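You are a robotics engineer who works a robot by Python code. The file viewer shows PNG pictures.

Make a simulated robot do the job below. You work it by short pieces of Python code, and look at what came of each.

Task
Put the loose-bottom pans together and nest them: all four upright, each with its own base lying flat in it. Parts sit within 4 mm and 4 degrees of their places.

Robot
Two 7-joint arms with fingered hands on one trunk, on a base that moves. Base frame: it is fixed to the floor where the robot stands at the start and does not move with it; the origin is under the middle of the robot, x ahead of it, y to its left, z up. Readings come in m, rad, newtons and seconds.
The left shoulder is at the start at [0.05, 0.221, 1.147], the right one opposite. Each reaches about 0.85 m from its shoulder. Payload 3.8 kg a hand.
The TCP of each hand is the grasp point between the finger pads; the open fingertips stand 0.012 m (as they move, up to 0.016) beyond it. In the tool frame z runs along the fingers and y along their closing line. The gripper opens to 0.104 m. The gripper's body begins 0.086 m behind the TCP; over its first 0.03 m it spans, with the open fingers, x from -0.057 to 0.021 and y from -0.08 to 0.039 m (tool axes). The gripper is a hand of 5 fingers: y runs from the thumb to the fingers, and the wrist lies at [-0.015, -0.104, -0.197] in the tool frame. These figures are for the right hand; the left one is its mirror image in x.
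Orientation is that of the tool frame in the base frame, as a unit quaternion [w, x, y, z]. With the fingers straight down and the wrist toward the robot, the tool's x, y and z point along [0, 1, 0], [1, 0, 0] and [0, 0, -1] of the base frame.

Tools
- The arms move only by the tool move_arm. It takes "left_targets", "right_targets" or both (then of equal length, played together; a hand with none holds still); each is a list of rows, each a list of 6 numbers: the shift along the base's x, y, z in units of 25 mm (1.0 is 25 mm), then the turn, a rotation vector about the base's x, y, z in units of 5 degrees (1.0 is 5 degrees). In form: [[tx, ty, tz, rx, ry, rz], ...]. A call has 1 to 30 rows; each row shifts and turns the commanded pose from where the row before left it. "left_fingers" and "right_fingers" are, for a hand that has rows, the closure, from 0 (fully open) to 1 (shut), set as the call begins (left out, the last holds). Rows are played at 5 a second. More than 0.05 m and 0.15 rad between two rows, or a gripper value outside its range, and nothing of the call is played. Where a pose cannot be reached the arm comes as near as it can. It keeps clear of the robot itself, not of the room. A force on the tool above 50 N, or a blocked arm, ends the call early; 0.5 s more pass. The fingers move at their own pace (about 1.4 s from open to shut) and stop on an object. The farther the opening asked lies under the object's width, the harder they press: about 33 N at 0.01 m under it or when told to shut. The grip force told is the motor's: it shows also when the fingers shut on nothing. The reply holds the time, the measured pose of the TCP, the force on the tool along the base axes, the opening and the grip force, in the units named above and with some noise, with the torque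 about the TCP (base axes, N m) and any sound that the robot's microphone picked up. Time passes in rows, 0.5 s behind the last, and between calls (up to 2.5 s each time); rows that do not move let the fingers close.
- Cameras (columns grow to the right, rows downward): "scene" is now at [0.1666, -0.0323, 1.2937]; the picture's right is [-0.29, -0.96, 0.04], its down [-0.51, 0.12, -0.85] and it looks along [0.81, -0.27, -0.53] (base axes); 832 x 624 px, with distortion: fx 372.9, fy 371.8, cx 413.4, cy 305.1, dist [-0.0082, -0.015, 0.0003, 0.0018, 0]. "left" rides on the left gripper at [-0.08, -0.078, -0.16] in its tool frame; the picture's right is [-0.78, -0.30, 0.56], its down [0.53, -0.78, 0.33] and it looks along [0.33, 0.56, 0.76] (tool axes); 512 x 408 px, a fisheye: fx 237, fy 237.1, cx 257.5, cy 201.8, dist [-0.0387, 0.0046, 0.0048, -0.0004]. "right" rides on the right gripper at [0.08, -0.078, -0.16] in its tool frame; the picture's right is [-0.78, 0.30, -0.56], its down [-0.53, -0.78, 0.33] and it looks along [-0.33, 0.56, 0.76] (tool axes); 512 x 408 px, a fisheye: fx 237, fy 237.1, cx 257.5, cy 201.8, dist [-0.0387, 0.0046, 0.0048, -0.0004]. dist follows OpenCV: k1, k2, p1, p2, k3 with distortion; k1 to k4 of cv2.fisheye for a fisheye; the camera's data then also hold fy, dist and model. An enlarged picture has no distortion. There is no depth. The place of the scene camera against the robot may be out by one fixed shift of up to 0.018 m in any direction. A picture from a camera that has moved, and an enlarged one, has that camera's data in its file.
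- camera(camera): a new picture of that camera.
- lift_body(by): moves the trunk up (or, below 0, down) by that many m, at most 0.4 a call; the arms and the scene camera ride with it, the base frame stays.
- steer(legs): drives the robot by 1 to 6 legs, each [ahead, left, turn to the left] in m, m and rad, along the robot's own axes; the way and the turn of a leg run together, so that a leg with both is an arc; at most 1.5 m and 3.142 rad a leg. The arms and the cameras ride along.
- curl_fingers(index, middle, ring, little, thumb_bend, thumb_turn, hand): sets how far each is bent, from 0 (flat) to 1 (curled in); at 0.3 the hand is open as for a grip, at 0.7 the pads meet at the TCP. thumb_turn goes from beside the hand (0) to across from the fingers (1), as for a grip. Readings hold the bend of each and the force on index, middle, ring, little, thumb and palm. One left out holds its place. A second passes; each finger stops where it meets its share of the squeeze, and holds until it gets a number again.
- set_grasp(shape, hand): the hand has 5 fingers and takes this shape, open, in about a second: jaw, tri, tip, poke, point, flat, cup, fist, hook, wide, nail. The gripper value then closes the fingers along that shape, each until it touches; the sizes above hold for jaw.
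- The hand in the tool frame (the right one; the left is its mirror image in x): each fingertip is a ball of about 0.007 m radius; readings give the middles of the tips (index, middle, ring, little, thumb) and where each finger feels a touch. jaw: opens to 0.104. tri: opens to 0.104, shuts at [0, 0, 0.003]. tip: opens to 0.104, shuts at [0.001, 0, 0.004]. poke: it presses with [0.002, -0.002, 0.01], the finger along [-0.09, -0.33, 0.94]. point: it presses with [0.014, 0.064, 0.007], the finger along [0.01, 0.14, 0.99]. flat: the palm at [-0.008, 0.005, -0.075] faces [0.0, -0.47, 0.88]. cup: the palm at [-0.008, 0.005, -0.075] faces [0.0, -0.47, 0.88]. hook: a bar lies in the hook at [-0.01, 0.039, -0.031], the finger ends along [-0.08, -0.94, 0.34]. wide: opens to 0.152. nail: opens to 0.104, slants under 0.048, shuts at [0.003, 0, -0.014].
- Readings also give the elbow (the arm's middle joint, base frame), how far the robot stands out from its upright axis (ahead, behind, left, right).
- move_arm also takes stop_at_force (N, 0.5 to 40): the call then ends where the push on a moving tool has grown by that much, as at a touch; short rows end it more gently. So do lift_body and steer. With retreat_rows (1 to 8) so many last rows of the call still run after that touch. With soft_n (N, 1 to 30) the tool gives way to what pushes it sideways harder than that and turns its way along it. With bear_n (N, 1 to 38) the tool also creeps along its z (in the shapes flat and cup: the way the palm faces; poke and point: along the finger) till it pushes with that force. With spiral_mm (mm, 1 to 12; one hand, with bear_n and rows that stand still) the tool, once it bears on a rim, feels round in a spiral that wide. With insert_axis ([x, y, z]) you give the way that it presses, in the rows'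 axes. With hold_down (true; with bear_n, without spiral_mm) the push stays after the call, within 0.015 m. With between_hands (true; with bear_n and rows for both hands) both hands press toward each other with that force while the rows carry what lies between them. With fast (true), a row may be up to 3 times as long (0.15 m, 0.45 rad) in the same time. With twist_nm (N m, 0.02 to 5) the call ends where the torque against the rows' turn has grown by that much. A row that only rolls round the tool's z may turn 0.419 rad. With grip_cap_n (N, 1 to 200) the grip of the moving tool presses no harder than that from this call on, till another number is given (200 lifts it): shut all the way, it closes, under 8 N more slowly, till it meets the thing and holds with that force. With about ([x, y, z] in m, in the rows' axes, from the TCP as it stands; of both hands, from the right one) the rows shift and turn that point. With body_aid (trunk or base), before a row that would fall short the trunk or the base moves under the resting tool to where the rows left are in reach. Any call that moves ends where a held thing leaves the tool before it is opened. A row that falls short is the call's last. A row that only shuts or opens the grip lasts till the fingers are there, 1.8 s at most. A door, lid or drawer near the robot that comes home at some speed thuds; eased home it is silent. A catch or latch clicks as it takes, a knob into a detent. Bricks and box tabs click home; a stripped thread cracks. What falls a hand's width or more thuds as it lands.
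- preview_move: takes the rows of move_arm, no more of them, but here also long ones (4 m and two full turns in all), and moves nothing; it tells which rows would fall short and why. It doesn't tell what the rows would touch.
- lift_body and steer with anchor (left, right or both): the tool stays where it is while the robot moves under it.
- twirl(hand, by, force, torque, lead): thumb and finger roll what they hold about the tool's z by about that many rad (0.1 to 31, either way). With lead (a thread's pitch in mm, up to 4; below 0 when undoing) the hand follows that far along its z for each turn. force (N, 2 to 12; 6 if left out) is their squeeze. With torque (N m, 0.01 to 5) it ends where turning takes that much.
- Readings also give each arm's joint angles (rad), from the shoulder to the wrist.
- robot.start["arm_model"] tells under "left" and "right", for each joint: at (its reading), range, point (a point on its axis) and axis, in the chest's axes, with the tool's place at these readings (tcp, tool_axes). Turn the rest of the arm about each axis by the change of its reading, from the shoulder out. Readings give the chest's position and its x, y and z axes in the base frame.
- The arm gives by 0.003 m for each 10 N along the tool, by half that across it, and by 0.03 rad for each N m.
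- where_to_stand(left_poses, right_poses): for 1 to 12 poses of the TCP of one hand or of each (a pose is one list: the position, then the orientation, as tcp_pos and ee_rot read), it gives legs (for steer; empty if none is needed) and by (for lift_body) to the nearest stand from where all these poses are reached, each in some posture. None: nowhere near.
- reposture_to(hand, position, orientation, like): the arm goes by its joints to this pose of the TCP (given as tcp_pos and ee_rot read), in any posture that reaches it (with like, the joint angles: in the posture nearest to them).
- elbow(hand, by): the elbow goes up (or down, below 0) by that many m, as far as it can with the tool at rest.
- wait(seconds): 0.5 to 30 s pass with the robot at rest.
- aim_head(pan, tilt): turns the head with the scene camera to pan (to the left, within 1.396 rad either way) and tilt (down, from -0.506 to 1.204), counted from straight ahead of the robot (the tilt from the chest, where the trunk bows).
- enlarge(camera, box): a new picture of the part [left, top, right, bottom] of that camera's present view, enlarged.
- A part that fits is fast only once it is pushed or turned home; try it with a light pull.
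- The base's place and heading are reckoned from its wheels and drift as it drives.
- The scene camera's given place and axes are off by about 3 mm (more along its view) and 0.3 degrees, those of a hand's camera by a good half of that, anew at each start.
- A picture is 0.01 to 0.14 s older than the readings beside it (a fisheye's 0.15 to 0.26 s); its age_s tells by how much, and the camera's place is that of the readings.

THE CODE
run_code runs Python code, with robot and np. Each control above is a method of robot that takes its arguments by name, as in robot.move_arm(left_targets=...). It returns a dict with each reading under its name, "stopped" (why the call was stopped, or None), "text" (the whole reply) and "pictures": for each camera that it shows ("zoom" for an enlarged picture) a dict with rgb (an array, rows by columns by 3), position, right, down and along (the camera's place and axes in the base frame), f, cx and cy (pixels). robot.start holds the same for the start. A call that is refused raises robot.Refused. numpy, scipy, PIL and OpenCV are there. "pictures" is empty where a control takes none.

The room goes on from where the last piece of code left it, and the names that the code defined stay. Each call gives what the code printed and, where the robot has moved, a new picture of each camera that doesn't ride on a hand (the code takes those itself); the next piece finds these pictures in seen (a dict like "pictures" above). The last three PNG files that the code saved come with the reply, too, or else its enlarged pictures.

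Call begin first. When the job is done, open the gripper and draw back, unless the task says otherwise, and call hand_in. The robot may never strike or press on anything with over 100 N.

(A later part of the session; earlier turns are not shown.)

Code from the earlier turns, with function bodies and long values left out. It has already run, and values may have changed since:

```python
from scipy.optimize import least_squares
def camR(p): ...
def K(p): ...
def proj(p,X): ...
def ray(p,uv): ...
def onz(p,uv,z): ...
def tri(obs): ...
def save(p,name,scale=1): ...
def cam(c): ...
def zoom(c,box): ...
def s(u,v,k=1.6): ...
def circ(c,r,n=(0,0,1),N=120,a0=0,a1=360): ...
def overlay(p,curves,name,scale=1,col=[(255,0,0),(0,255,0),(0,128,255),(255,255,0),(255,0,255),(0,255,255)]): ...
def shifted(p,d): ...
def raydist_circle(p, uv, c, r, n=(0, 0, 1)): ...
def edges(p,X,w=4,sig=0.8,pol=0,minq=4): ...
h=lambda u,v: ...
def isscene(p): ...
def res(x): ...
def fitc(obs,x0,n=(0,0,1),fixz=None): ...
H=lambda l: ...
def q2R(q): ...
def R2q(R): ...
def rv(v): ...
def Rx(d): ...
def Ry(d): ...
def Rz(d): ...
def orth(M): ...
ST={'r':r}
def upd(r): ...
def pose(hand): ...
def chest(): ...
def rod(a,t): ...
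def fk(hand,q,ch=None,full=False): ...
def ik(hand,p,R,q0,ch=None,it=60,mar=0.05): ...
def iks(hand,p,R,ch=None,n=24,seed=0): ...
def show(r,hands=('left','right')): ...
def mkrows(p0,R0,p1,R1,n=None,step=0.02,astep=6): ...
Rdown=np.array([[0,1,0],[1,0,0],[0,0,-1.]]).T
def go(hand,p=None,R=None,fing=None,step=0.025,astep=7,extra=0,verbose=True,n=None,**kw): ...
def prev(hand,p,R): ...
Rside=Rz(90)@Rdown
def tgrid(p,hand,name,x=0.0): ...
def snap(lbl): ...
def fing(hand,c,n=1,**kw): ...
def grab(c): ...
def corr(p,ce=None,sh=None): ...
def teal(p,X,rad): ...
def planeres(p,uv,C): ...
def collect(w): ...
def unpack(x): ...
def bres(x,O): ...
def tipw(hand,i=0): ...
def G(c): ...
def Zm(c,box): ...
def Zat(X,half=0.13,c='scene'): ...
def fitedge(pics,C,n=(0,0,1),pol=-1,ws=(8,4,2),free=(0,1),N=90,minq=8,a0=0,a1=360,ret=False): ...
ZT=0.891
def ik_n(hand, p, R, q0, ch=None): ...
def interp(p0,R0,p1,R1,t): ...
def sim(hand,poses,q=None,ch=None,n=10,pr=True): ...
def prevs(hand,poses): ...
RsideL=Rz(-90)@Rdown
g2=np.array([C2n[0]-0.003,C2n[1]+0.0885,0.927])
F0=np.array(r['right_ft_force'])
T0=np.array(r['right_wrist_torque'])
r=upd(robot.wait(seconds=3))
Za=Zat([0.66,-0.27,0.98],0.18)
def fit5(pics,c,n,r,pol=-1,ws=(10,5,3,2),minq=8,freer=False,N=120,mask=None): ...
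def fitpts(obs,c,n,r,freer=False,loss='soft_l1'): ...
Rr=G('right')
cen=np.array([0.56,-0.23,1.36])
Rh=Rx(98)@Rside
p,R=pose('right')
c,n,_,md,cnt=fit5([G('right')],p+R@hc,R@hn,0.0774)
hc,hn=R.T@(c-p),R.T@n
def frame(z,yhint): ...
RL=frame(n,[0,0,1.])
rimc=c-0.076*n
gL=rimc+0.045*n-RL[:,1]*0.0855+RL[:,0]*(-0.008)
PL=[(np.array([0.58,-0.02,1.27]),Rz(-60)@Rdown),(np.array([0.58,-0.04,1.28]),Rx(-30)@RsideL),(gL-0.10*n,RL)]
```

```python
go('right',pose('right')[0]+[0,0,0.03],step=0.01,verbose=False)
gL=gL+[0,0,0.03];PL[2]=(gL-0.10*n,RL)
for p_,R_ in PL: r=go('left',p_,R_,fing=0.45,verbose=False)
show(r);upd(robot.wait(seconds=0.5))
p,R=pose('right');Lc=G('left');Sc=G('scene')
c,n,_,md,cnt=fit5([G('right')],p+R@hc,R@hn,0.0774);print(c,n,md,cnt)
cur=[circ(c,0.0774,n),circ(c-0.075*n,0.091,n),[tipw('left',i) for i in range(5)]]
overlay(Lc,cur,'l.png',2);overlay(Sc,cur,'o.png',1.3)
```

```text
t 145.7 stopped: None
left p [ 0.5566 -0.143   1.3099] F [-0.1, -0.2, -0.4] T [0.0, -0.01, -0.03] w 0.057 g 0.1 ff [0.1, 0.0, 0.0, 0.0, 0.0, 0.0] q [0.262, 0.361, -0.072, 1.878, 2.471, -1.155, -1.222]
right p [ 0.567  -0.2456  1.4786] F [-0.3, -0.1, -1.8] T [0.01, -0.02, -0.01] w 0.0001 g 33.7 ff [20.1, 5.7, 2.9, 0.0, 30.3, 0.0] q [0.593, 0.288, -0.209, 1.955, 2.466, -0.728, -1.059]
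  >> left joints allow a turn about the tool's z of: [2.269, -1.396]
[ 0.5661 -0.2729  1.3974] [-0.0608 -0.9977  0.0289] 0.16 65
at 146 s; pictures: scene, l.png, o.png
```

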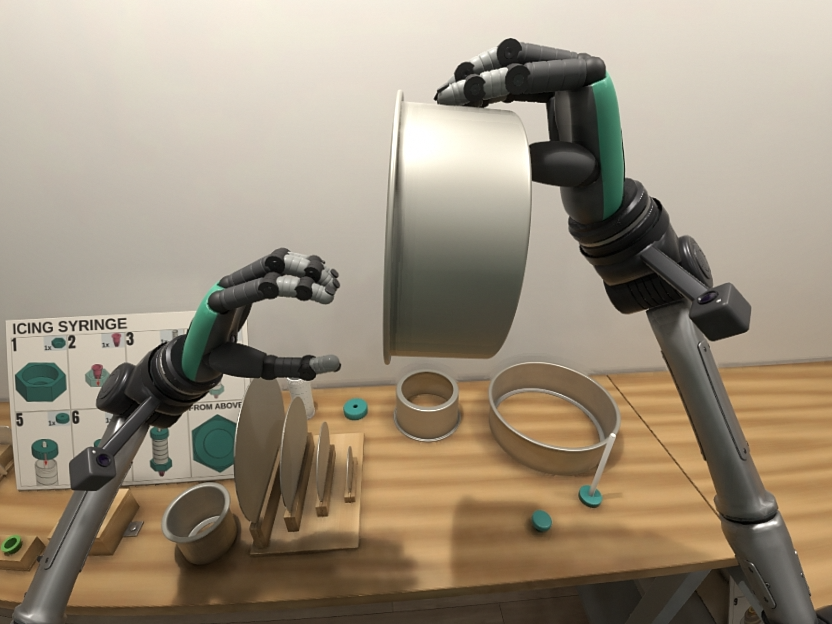

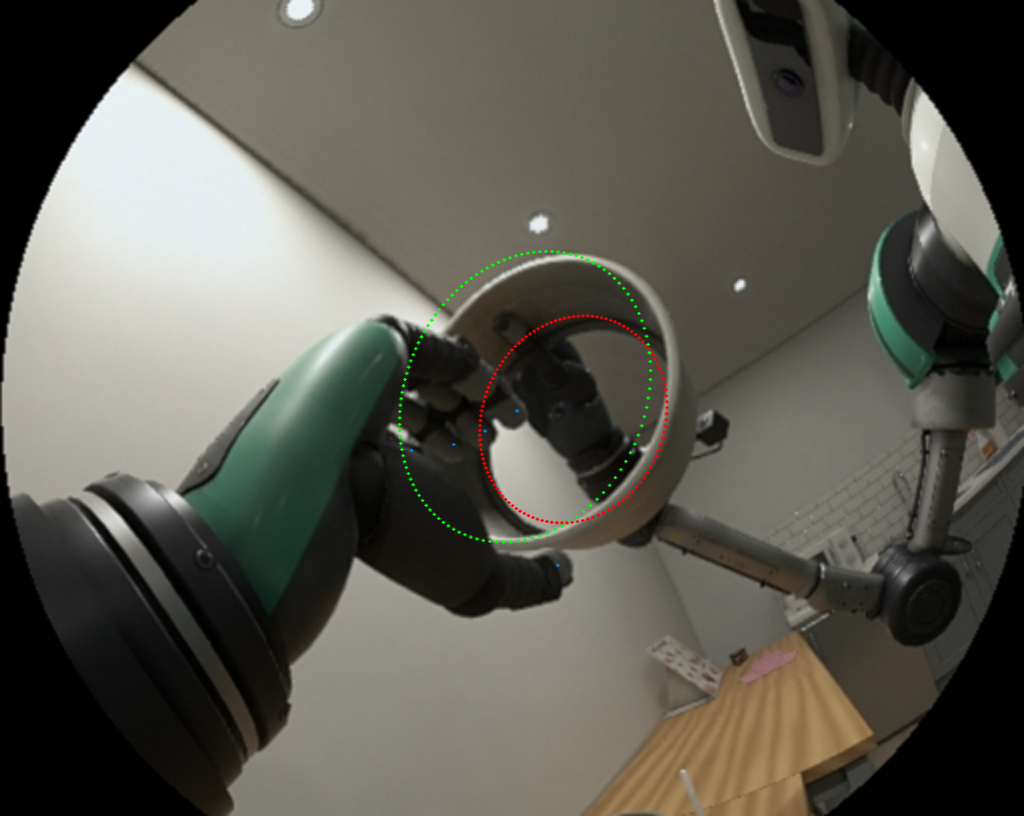

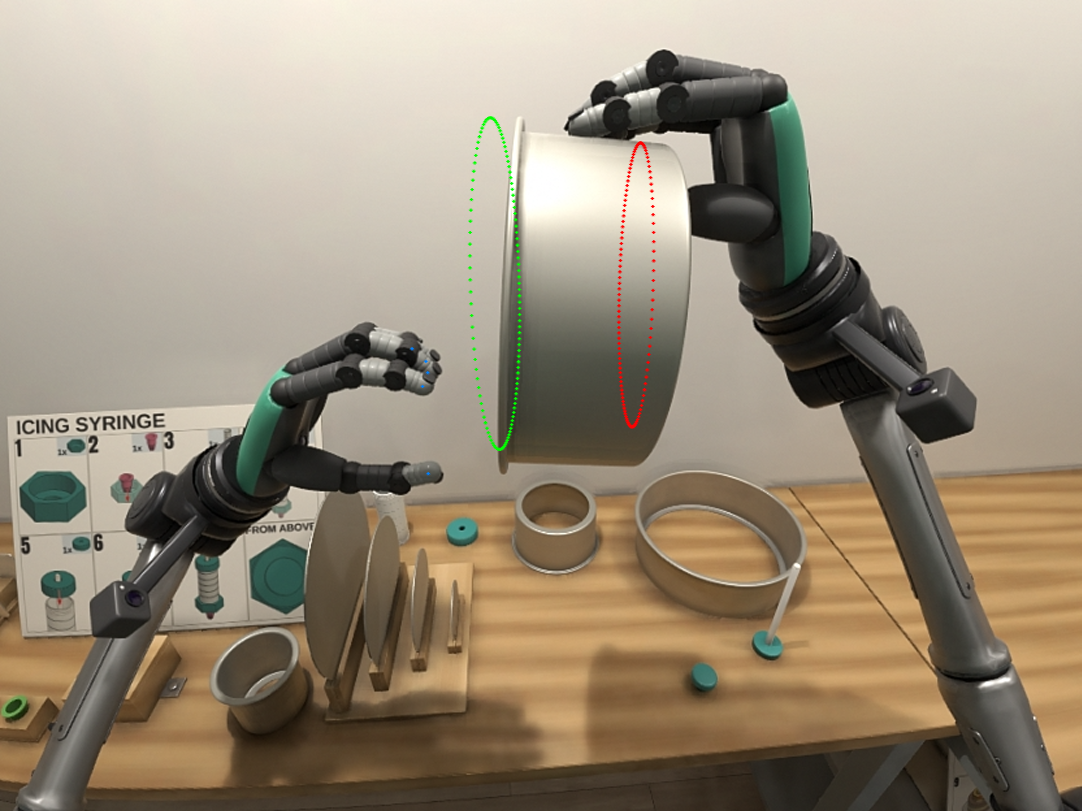

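```python
def fitring(obs,c,n):
    # c: centre of the ledge (bottom) face, n: from bottom to rim. obs: (pic, pts, axial, radius)
    c=np.array(c,float);n=np.array(n,float)/np.linalg.norm(n)
    u=np.cross(n,[0.3,0.5,0.8]);u/=np.linalg.norm(u);v=np.cross(n,u)
    def un(x):
        nn=n+(u*x[3]+v*x[4])*10;return c+x[:3],nn/np.linalg.norm(nn)
    def f(x):
        cc,nn=un(x)
        return np.r_[np.concatenate([raydist_circle(p,np.array(e,float),cc+a*nn,rr,nn)/p['f']*np.linalg.norm(cc-p['position'])*1000 for p,e,a,rr in obs]),x*3]
    o=least_squares(f,np.zeros(5),loss='soft_l1',f_scale=0.7,x_scale=0.01)
    return (*un(o.x),o.fun[:-5].round(1))
def sc(l,k): return [s(*a,k) for a in l]
c2,n2,e=fitring([(Sc,sc([(521,117),(503,474)],1.3),0.075,0.0925),(Sc,sc([(690,230),(682,340),(660,440)],1.3),0.0,0.086),
 (Lc,sc([(573,255),(510,550),(450,320),(500,277),(640,285)],2),0.075,0.0925),(Lc,sc([(667,400),(645,465),(655,330),(560,533)],2),0.075,0.086),(Lc,sc([(600,330),(530,522),(500,490)],2),0.001,0.0774)],[0.555,-0.28,1.387],[0,1,0.1])
print(c2,n2,e)
def ringc(c,n,R): return [circ(c,R-0.0086,n),circ(c+0.001*n,R+0.0015,n),circ(c+0.075*n,R+0.0065,n),circ(c+0.075*n,R,n)]
overlay(Lc,ringc(c2,n2,0.086),'l.png',2);overlay(Sc,ringc(c2,n2,0.086),'o.png',1.3);overlay(G('right'),ringc(c2,n2,0.086),'r.png',2)
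```

```text
[ 0.561  -0.2782  1.3853] [0.0017 0.9997 0.0244] [11.1  1.2 -3.   0.1  0.6 -2.2  0.2 -1.  -0.7  1.  -0.9 -2.5  2.7 -1.1  1.   0.3 -0.1]
at 146 s; pictures: l.png, o.png, r.png
```

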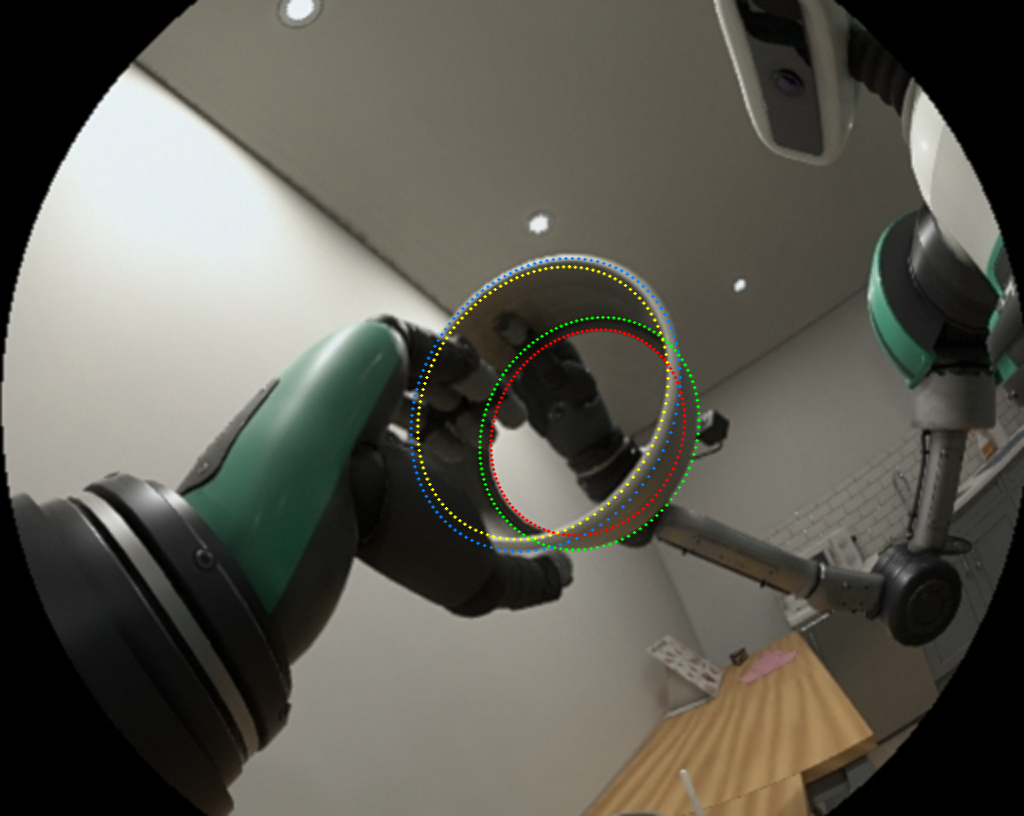

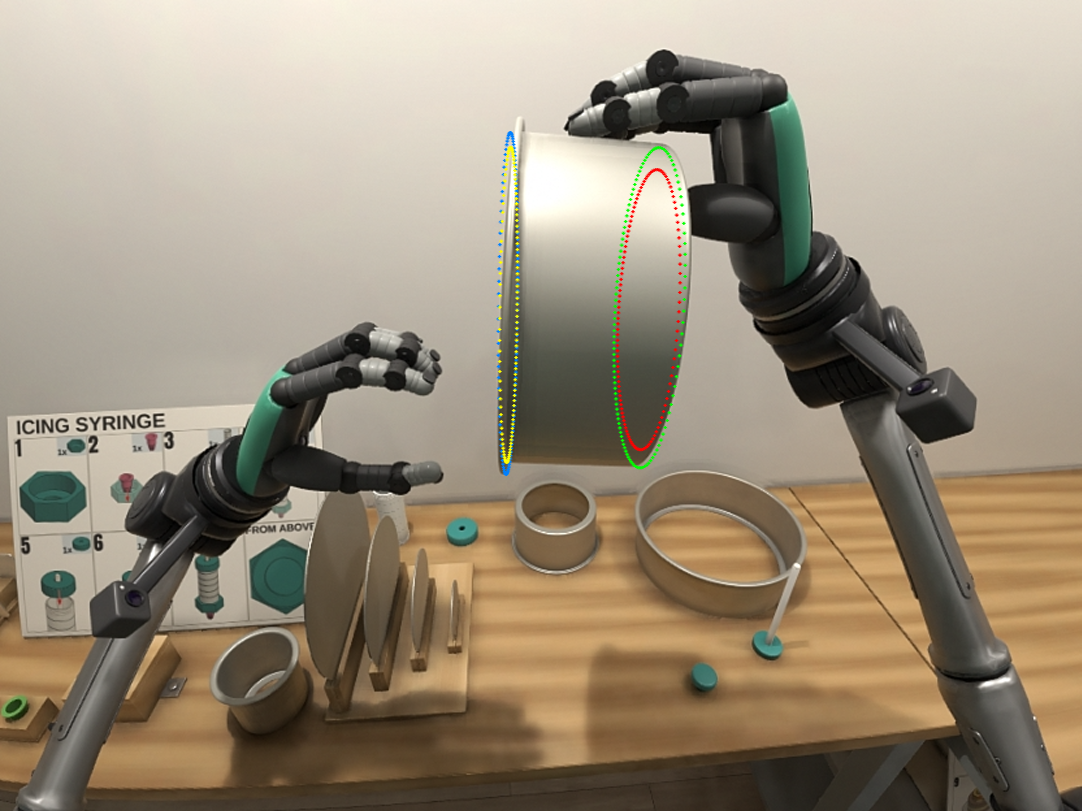

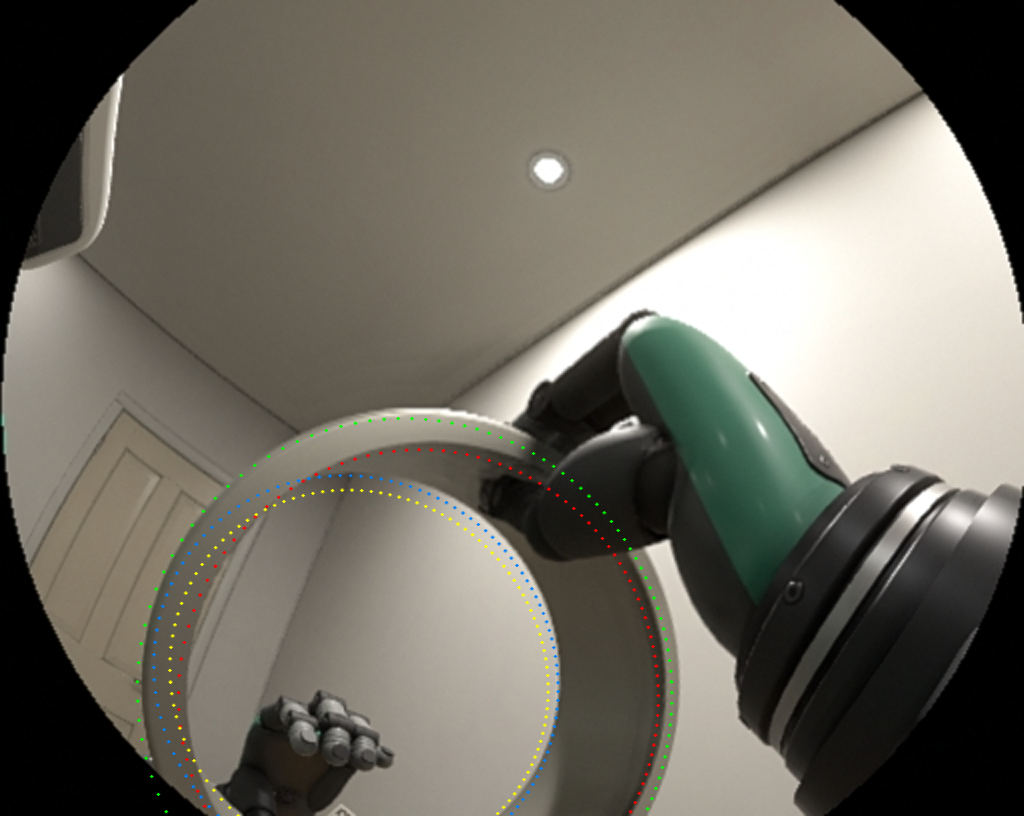

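```python
Rr=G('right')
c2,n2,e=fitring([(Sc,sc([(521,117),(503,474)],1.3),0.075,0.0925),(Sc,sc([(690,230),(682,340),(660,440)],1.3),0.001,0.087),
 (Lc,sc([(573,255),(510,550),(450,320),(500,277),(640,285)],2),0.075,0.0925),(Lc,sc([(667,400),(645,465),(655,330),(560,533)],2),0.075,0.086),(Lc,sc([(600,330),(530,522),(500,490)],2),0.001,0.0774),
 (Rr,sc([(420,442),(500,457),(664,680),(330,463)],2),0.0,0.0774),(Rr,sc([(350,476),(558,680),(188,690),(480,525)],2),0.075,0.086)],[0.563,-0.282,1.389],[0,1,0.07])
print(c2,n2,e)
RL=frame(-n2,[0,0,1.])
gL=c2+(0.0765-0.045)*n2-RL[:,1]*0.0855+RL[:,0]*(-0.006);print(gL)
go('left',gL+0.07*n2,RL,verbose=False)
go('left',gL,RL,step=0.01,stop_at_force=3)
overlay(G('scene'),ringc(c2,n2,0.086),'o.png',1.3);save(G('right'),'r.png',2)
```

```text
[ 0.5615 -0.28    1.3866] [0.0096 0.9995 0.031 ] [ 7.6  3.5 -1.4  0.7  0.4 -2.8 -1.1 -1.7 -1.3 -0.2 -3.2 -4.9  1.  -2.8  0.9 -0.4 -0.7  0.7 -0.1  0.   0.5  2.9  1.3 -3.6  1.7]
[ 0.5559 -0.2458  1.3021]
t 150.2 stopped: None
left p [ 0.5568 -0.244   1.3025] F [-0.3, -0.8, 0.3] T [-0.02, -0.01, -0.03] w 0.057 g 0.0 ff [0.1, 0.0, 0.1, 0.0, 0.0, 0.1] q [0.302, 0.222, -0.283, 1.874, 2.337, -1.002, -1.304]
  >> left joints allow a turn about the tool's z of: [2.269, -1.396]
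   err mm [0.9 1.8 0.4] deg [0.2 0.2 0.1]
at 150 s; pictures: scene, o.png, r.png
```

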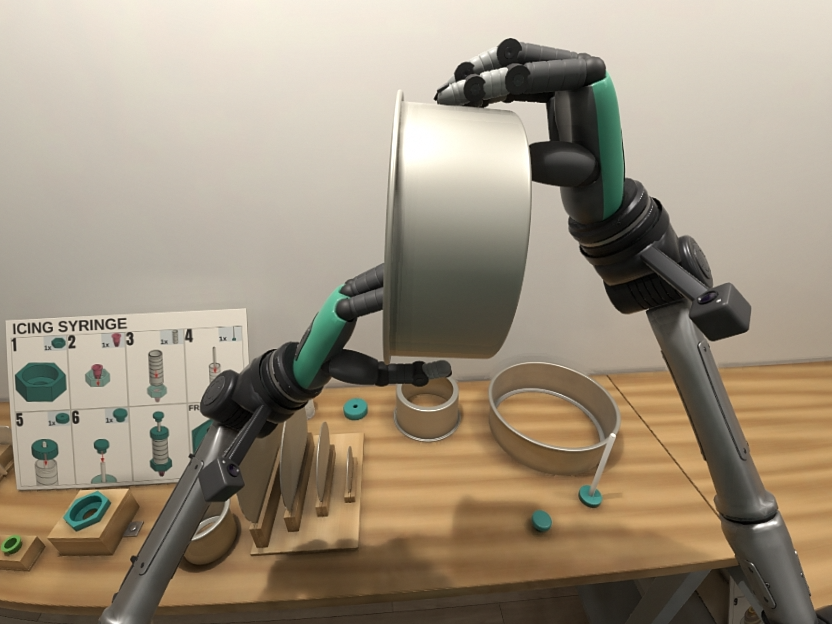

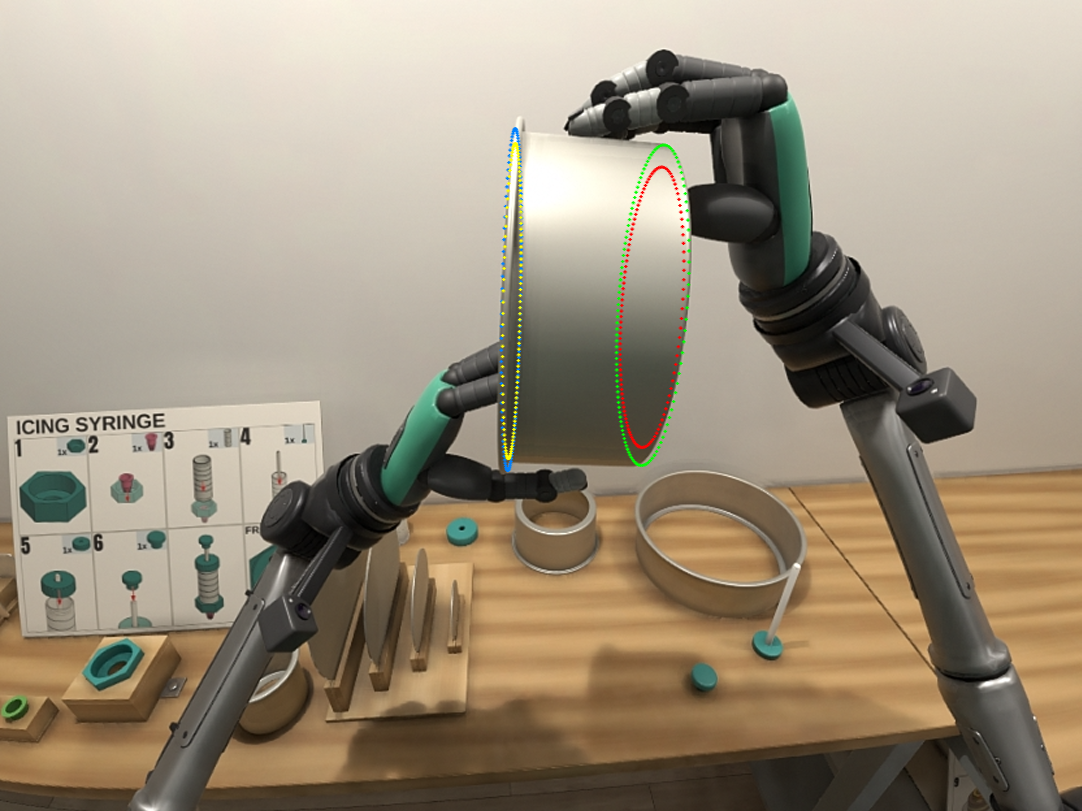

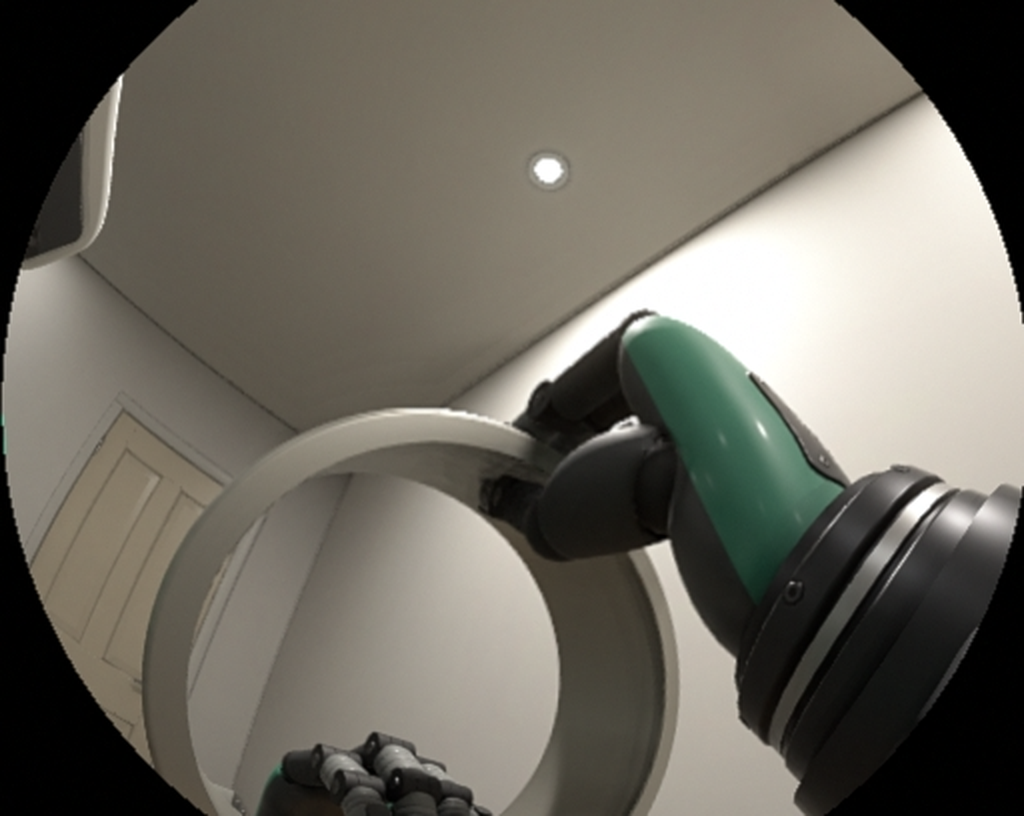

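```python
r=fing('left',0.75,4);show(r)
r=fing('left',1.0,6);show(r);print(r['left_fingertips'])
```

```text
t 152.1 stopped: None
left p [ 0.5567 -0.2437  1.3026] F [-0.2, -0.4, 0.7] T [-0.01, 0.0, -0.01] w 0.0257 g 0.1 ff [0.1, 0.0, 0.0, 0.0, 0.0, 0.0] q [0.302, 0.222, -0.283, 1.874, 2.337, -1.002, -1.304]
right p [ 0.5659 -0.2447  1.4784] F [0.0, -0.1, -2.5] T [-0.02, 0.04, -0.04] w 0.0001 g 33.3 ff [20.0, 5.3, 3.2, 0.0, 30.4, 0.0] q [0.593, 0.288, -0.209, 1.955, 2.466, -0.728, -1.059]
  >> left joints allow a turn about the tool's z of: [2.269, -1.396]
t 154.6 stopped: None
left p [ 0.5561 -0.2438  1.3027] F [-1.6, -1.0, 0.0] T [0.07, -0.39, 0.0] w 0.0001 g 33.4 ff [13.0, 9.0, 6.1, 3.8, 31.1, 0.0] q [0.304, 0.22, -0.281, 1.871, 2.337, -1.011, -1.314]
right p [ 0.5663 -0.2446  1.4784] F [2.1, 0.2, -2.0] T [-0.05, -0.02, -0.03] w 0.0001 g 32.9 ff [19.9, 5.9, 3.3, 0.0, 30.2, 0.0] q [0.593, 0.288, -0.209, 1.953, 2.464, -0.728, -1.059]
  >> left joints allow a turn about the tool's z of: [2.269, -1.396]
[[-0.0049, 0.0023, 0.0022], [0.014, 0.0023, 0.0024], [0.028, 0.0037, 0.0007], [0.0426, 0.0102, -0.0115], [-0.001, -0.0087, 0.0027]]
at 155 s; pictures: scene
```

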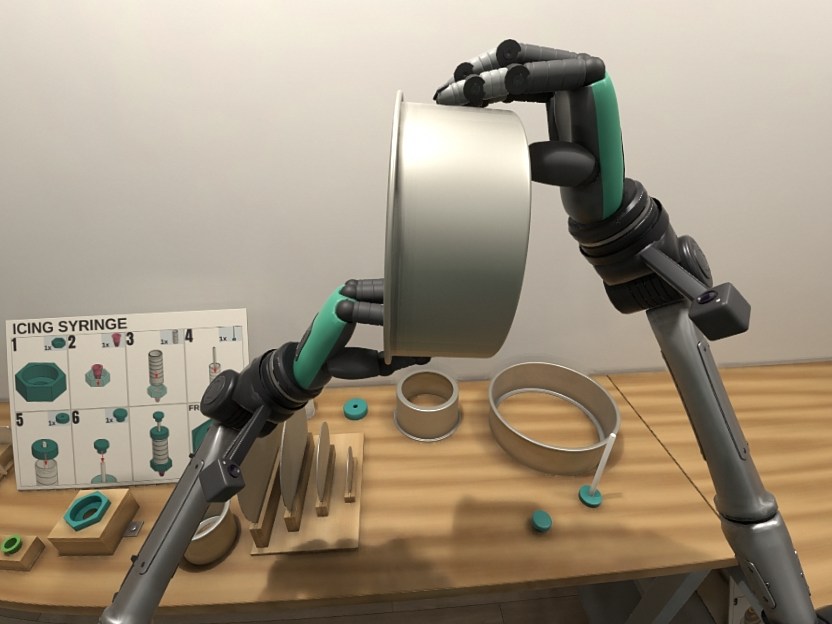

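```python
r=fing('right',0.85,3);show(r)
r=fing('right',0.45,5);show(r);print(r['left_fingertips'])
save(G('right'),'r.png',1.6)
```

```text
t 156.5 stopped: None
left p [ 0.5567 -0.2437  1.3024] F [-0.4, -0.5, -0.6] T [-0.03, 0.04, 0.04] w 0.0001 g 32.9 ff [20.0, 6.1, 1.4, 0.0, 28.6, 0.0] q [0.3, 0.222, -0.283, 1.873, 2.337, -1.002, -1.306]
right p [ 0.5659 -0.2447  1.4787] F [-0.1, 0.5, 0.0] T [0.0, 0.02, 0.03] w 0.0166 g 0.1 ff [0.0, 0.0, 0.0, 0.0, 0.0, 0.1] q [0.593, 0.288, -0.209, 1.955, 2.466, -0.728, -1.059]
  >> right joints allow a turn about the tool's z of: [1.222, -2.618]
t 158.3 stopped: None
left p [ 0.5566 -0.2437  1.3024] F [0.2, 1.0, -0.4] T [-0.02, 0.06, 0.03] w 0.0001 g 33.2 ff [22.2, 6.0, 2.0, 0.0, 31.8, 0.0] q [0.3, 0.222, -0.283, 1.873, 2.337, -1.002, -1.306]
right p [ 0.5659 -0.2447  1.4787] F [0.4, -0.7, -0.8] T [0.0, 0.0, 0.01] w 0.0564 g 0.2 ff [0.0, 0.0, 0.0, 0.1, 0.0, 0.0] q [0.593, 0.288, -0.209, 1.955, 2.464, -0.728, -1.059]
  >> right joints allow a turn about the tool's z of: [1.222, -2.618]
[[-0.0061, 0.0048, 0.0029], [0.0077, 0.0007, 0.0023], [0.0269, -0.0026, -0.0018], [0.0432, 0.006, -0.0125], [-0.0031, -0.0062, 0.0012]]
at 158 s; pictures: scene, r.png
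```

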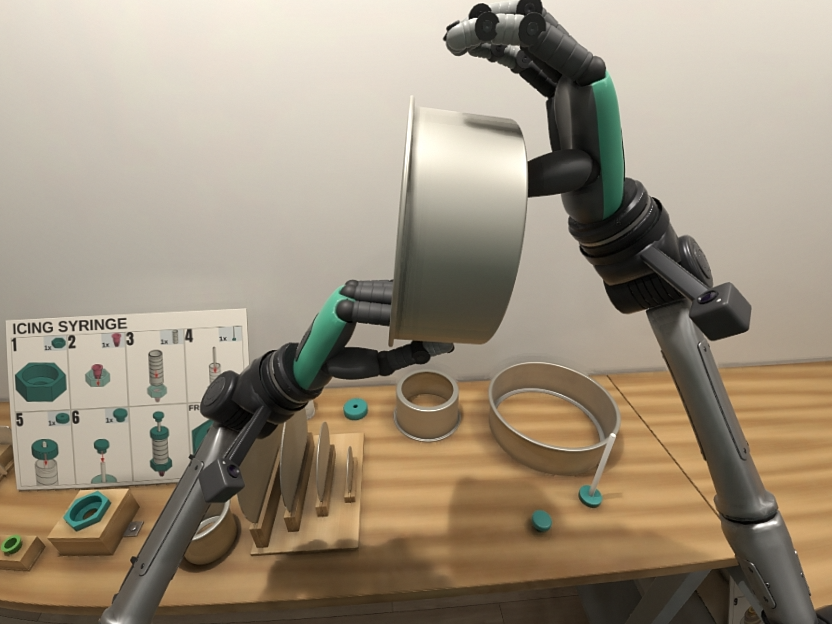

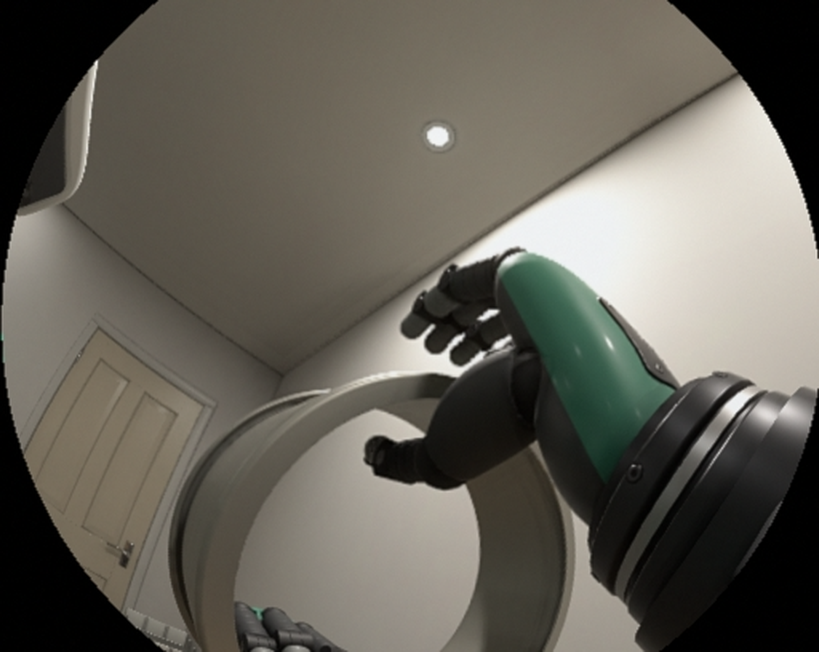

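```python
p,R=pose('right')
go('right',p+[0.004,-0.015,-0.012],step=0.008,verbose=False)
go('right',pose('right')[0]+[0,-0.09,0],step=0.012,verbose=False)
go('right',[0.56,-0.50,1.36],Rx(45)@Rside,verbose=False)
r=upd(robot.wait(seconds=1));show(r)
go('left',[0.60,-0.17,1.25],Rx(-40)@RsideL,step=0.02,astep=4,verbose=False)
go('left',[0.64,-0.17,1.12],RsideL,step=0.02,astep=4)
upd(robot.aim_head(pan=0,tilt=0.8));print(ST['r']['left_fingertips'])
Lc=G('left');save(Lc,'l.png',2);Za=Zat([0.65,-0.24,1.1],0.17);save(Za,'o.png')
```

```text
t 164.5 stopped: None
left p [ 0.5566 -0.2438  1.3024] F [0.6, -1.0, 1.2] T [0.05, 0.02, 0.01] w 0.0001 g 32.7 ff [24.6, 4.5, 2.8, 0.1, 33.3, 0.0] q [0.3, 0.222, -0.283, 1.874, 2.337, -1.002, -1.304]
right p [ 0.5606 -0.5009  1.359 ] F [0.0, -0.6, -0.7] T [0.02, -0.04, -0.02] w 0.0564 g 0.1 ff [0.0, 0.1, 0.0, 0.0, 0.0, 0.1] q [0.721, 0.902, 0.066, 1.538, 2.361, -1.731, -0.84]
t 170.1 stopped: None
left p [ 0.6411 -0.1685  1.1186] F [0.4, -0.8, 0.5] T [0.16, 0.04, -0.01] w 0.0001 g 22.7 ff [15.8, 1.7, 3.5, 2.5, 22.7, 0.1] q [1.051, 0.555, -0.897, 1.581, 1.538, -1.442, -0.733]
  >> left joints allow a turn about the tool's z of: [2.269, -3.84]
   err mm [ 1.1  1.5 -1.4] deg [ 0.6 -0.2  0.2]
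[[-0.0056, 0.0052, 0.0035], [0.0108, 0.002, 0.0027], [0.027, 0.0007, -0.0005], [0.0419, 0.0053, -0.0119], [0.0005, -0.0083, 0.0018]]
at 171 s; pictures: scene, l.png, o.png
```

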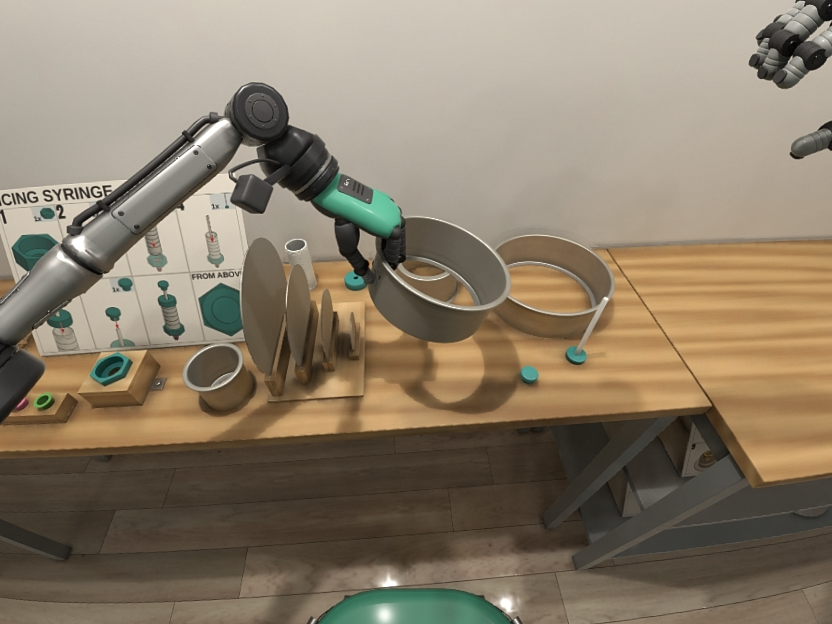

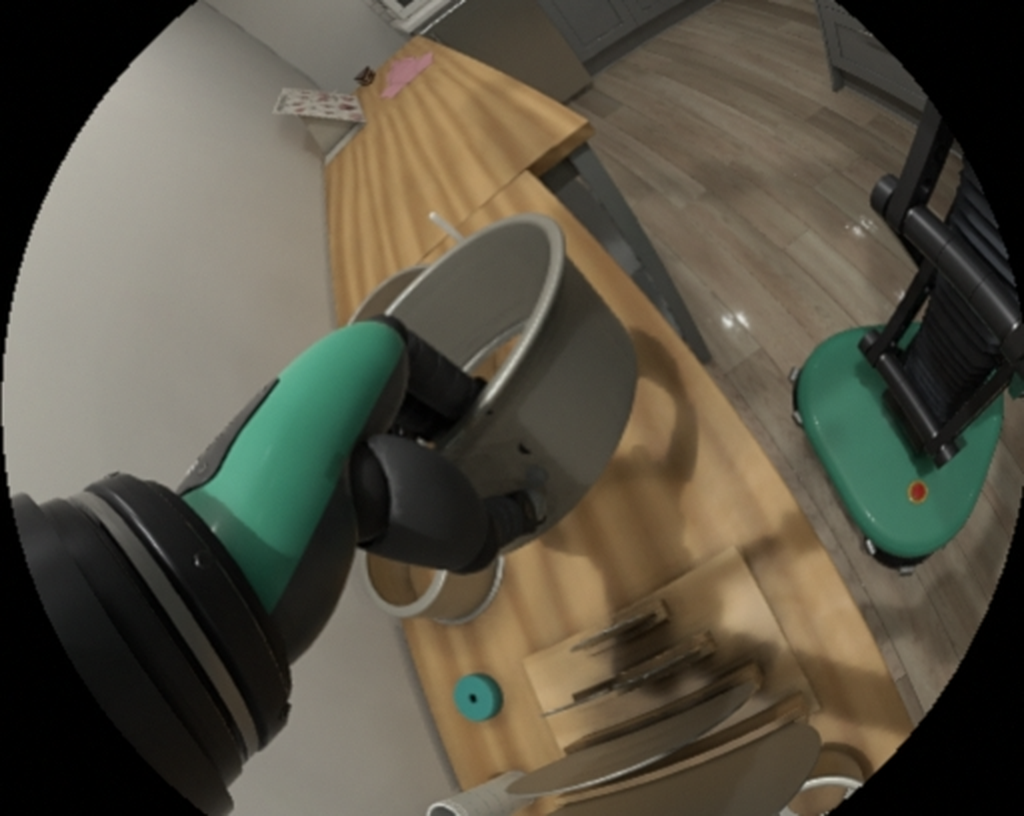

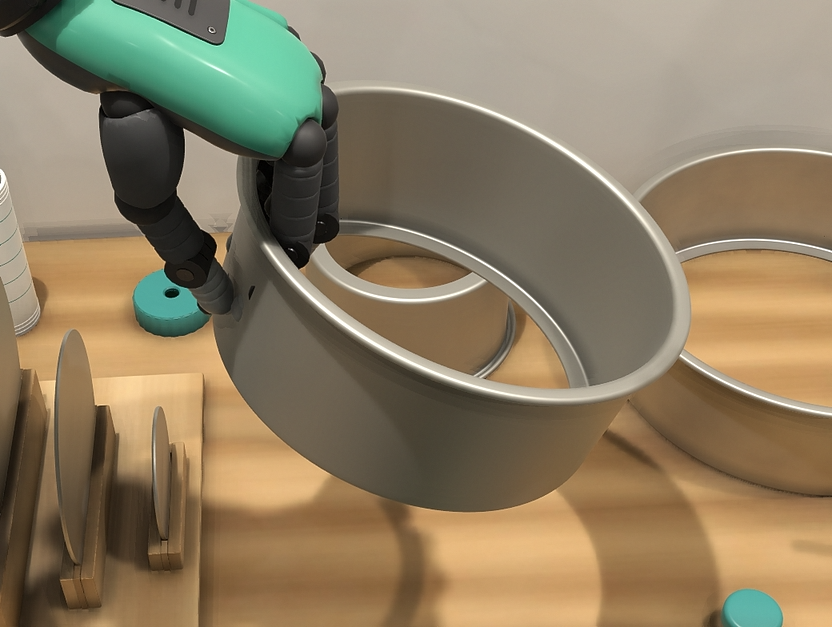

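```python
c2,n2,e=fitring([(Za,[(375,86),(500,113),(620,190),(690,310),(650,385),(550,404),(400,365),(238,190)],0.075,0.0925),(Za,[(470,512),(300,455),(216,335),(560,488)],0.001,0.087),(Za,[(370,234),(450,265),(520,315),(568,380)],0.001,0.0774),
 (Lc,sc([(525,214),(565,240),(440,258),(520,370)],2),0.075,0.0925),(Lc,sc([(637,370),(600,460),(540,535)],2),0.001,0.087)],[0.66,-0.235,1.06],[0,-0.37,0.93])
print(c2,n2,e);overlay(Za,ringc(c2,n2,0.086),'o.png')
p,R=pose('left');hc,hn=R.T@(c2-p),R.T@n2;print(hc,hn)
def align(a,b):
    a=np.array(a)/np.linalg.norm(a);b=np.array(b)/np.linalg.norm(b);w=np.cross(a,b);s_=np.linalg.norm(w)
    return np.eye(3) if s_<1e-9 else rv(w/s_*np.arctan2(s_,a@b))
Rn=align(n2,[0,0,1])@R
tg=np.array([0.672,-0.27,ZT])
PL=[(tg+[0,0,0.12]-Rn@hc,Rn),(tg-Rn@hc,Rn)];sim('left',PL);prevs('left',PL)
```

```text
[ 0.6624 -0.2384  1.0629] [ 0.0186 -0.3164  0.9484] [ 0.1  0.2  0.5 -1.5 -1.7 -0.3 -1.7 -4.8  1.8  0.7 -0.7  0.1 -1.   2.7  3.3  0.7 -0.9  1.1 -0.8 -2.4  3.6  8.6  2.4]
[0.021  0.0709 0.0567] [ 0.0174  0.3108 -0.9503]
left [ 0.65  -0.185  1.042] err 0.0 margin 0.61 q [ 0.81  0.58 -0.85  1.47  1.73 -1.16 -1.09] elbow [0.38 0.14 1.17] wrist [ 0.66 -0.02  1.2 ]
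left [ 0.65  -0.185  0.922] err 0.0 margin 0.85 q [ 0.69  0.45 -0.85  1.2   1.71 -1.09 -1.38] elbow [0.37 0.11 1.14] wrist [ 0.66 -0.02  1.08]
15 rows each: every row is in reach
at 171 s; pictures: scene, o.png
```

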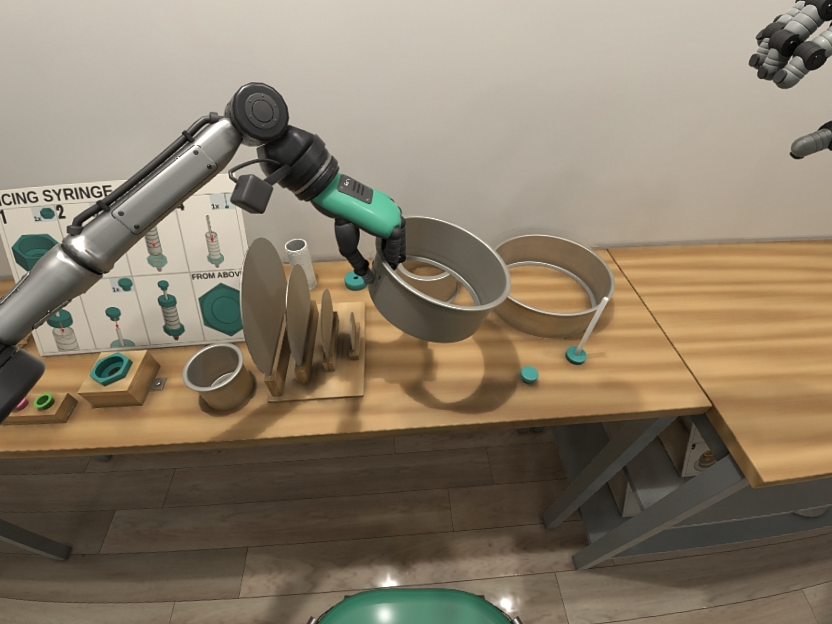

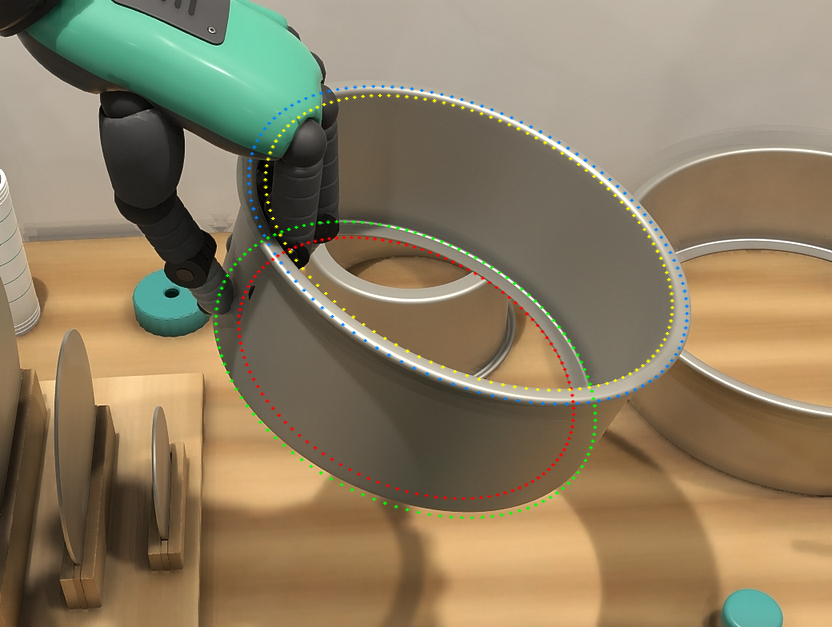

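```python
Rn2=Rz(65)@Rn
PL=[(tg+[0,0,0.19]-Rz(65)@R@hc,Rz(65)@R),(tg+[0,0,0.10]-Rn2@hc,Rn2),(tg-Rn2@hc,Rn2)];sim('left',PL);prevs('left',PL)
for p_,R_ in PL[:2]: go('left',p_,R_,step=0.02,astep=5,verbose=False)
go('left',PL[2][0]+[0,0,0.035],Rn2,step=0.015)
Za=Zat([0.66,-0.27,0.97],0.17);p,R=pose('left');overlay(Za,ringc(p+R@hc,R@hn,0.086),'o.png')
```

```text
left [ 0.599 -0.26   1.138] err 0.0 margin 0.5 q [ 1.19  0.45 -1.2   1.99  0.8  -1.51  0.93] elbow [0.44 0.1  1.24] wrist [ 0.51 -0.2   1.34]
left [ 0.586 -0.254  1.022] err 0.0 margin 0.39 q [ 0.92  0.62 -1.46  2.12  0.09 -1.17  1.2 ] elbow [0.38 0.15 1.18] wrist [ 0.44 -0.18  1.18]
left [ 0.586 -0.254  0.922] err 0.0 margin 0.41 q [ 0.7   0.56 -1.46  1.9  -0.15 -0.98  1.23] elbow [0.35 0.13 1.13] wrist [ 0.44 -0.18  1.08]
10 rows each: every row is in reach
t 177.9 stopped: None
left p [ 0.5856 -0.2536  0.9585] F [-0.1, 0.3, 0.4] T [0.04, 0.14, 0.0] w 0.0001 g 23.2 ff [16.6, 0.6, 1.1, 3.4, 21.0, 0.0] q [0.663, 0.572, -1.354, 1.995, -0.084, -1.049, 1.119]
  >> left joints allow a turn about the tool's z of: [1.047, -1.745]
   err mm [-0.1  0.6  1.1] deg [-0.  0. -0.]
at 178 s; pictures: scene, o.png
```

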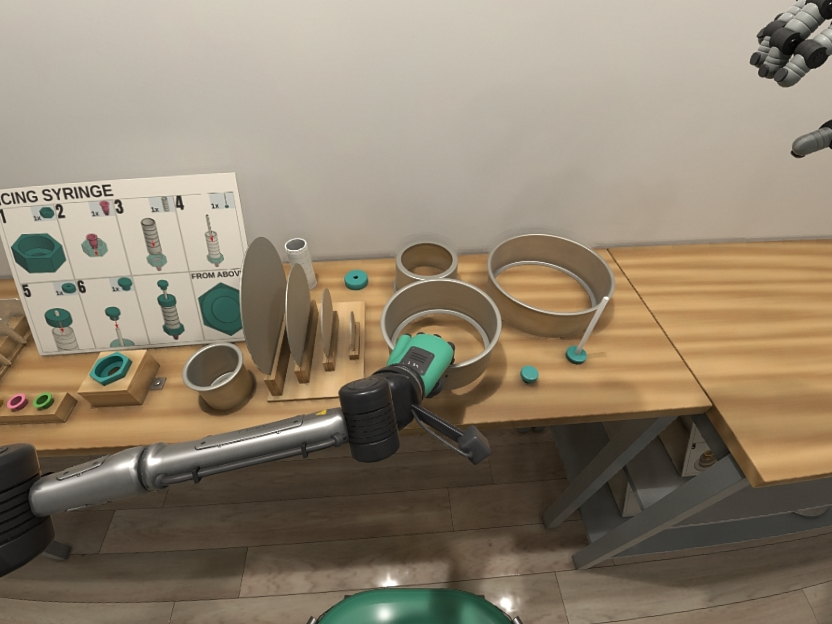

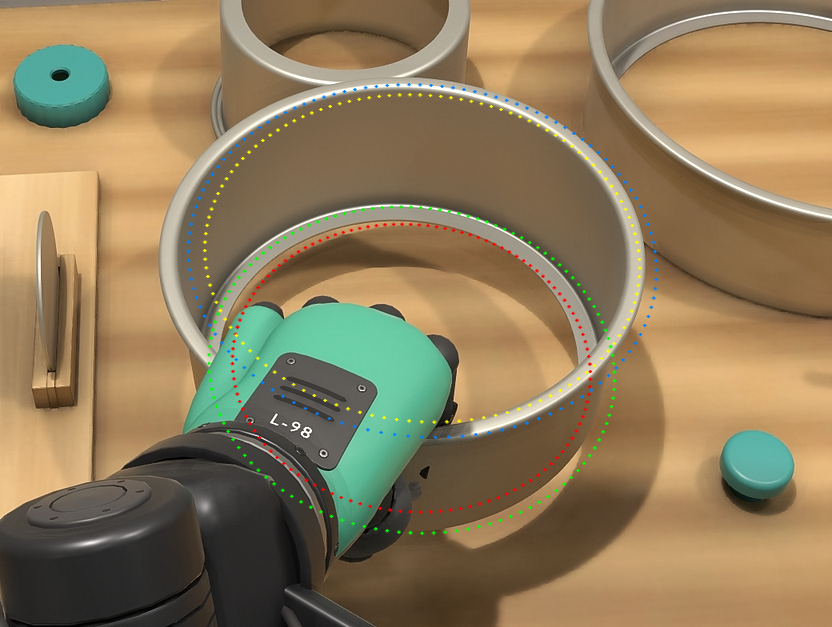

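```python
c2,n2,e=fitring([(Za,[(400,79),(160,260),(645,260),(600,375),(450,438),(220,130),(580,135),(200,360)],0.075,0.0955),(Za,[(400,220),(520,260),(575,340),(280,258),(222,335)],0.001,0.0774),(Za,[(420,530),(520,497),(575,435)],0.001,0.087)],p+R@hc,R@hn);print(c2,n2,e)
r=go('left',pose('left')[0]-[0,0,0.045],step=0.003,stop_at_force=2.5)
Za=Zat([0.66,-0.27,0.95],0.17);save(Za,'o.png');save(G('left'),'l.png',1.6)
```

```text
[ 0.6712 -0.2637  0.9294] [0.0006 0.0359 0.9994] [ 1.   0.3 -0.2 -2.4  0.3 -2.1 -0.8 -0.6 -0.   0.   0.1  1.5  0.2 -0.2  1.   3.6]
t 181.4 stopped: stopped in row 15 (left hand): the force on the tool changed by as much as was asked; the commanded pose now lies on the row's line, as far along as the tool got
left p [ 0.5856 -0.2542  0.9217] F [-0.7, 0.6, 0.4] T [0.09, 0.16, 0.03] w 0.0001 g 30.4 ff [20.2, 1.9, 1.2, 4.2, 27.3, 0.0] q [0.623, 0.553, -1.381, 1.902, -0.162, -0.974, 1.166]
  >> left joints allow a turn about the tool's z of: [1.396, -1.745]
  >> stopped in row 15 (left hand): the force on the tool changed by as much as was asked; the commanded pose now lies on the row's line, as far along as the tool got
   err mm [ 0.  -0.6  8.2] deg [ 0.2 -0.   0. ]
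at 181 s; pictures: scene, o.png, l.png
```

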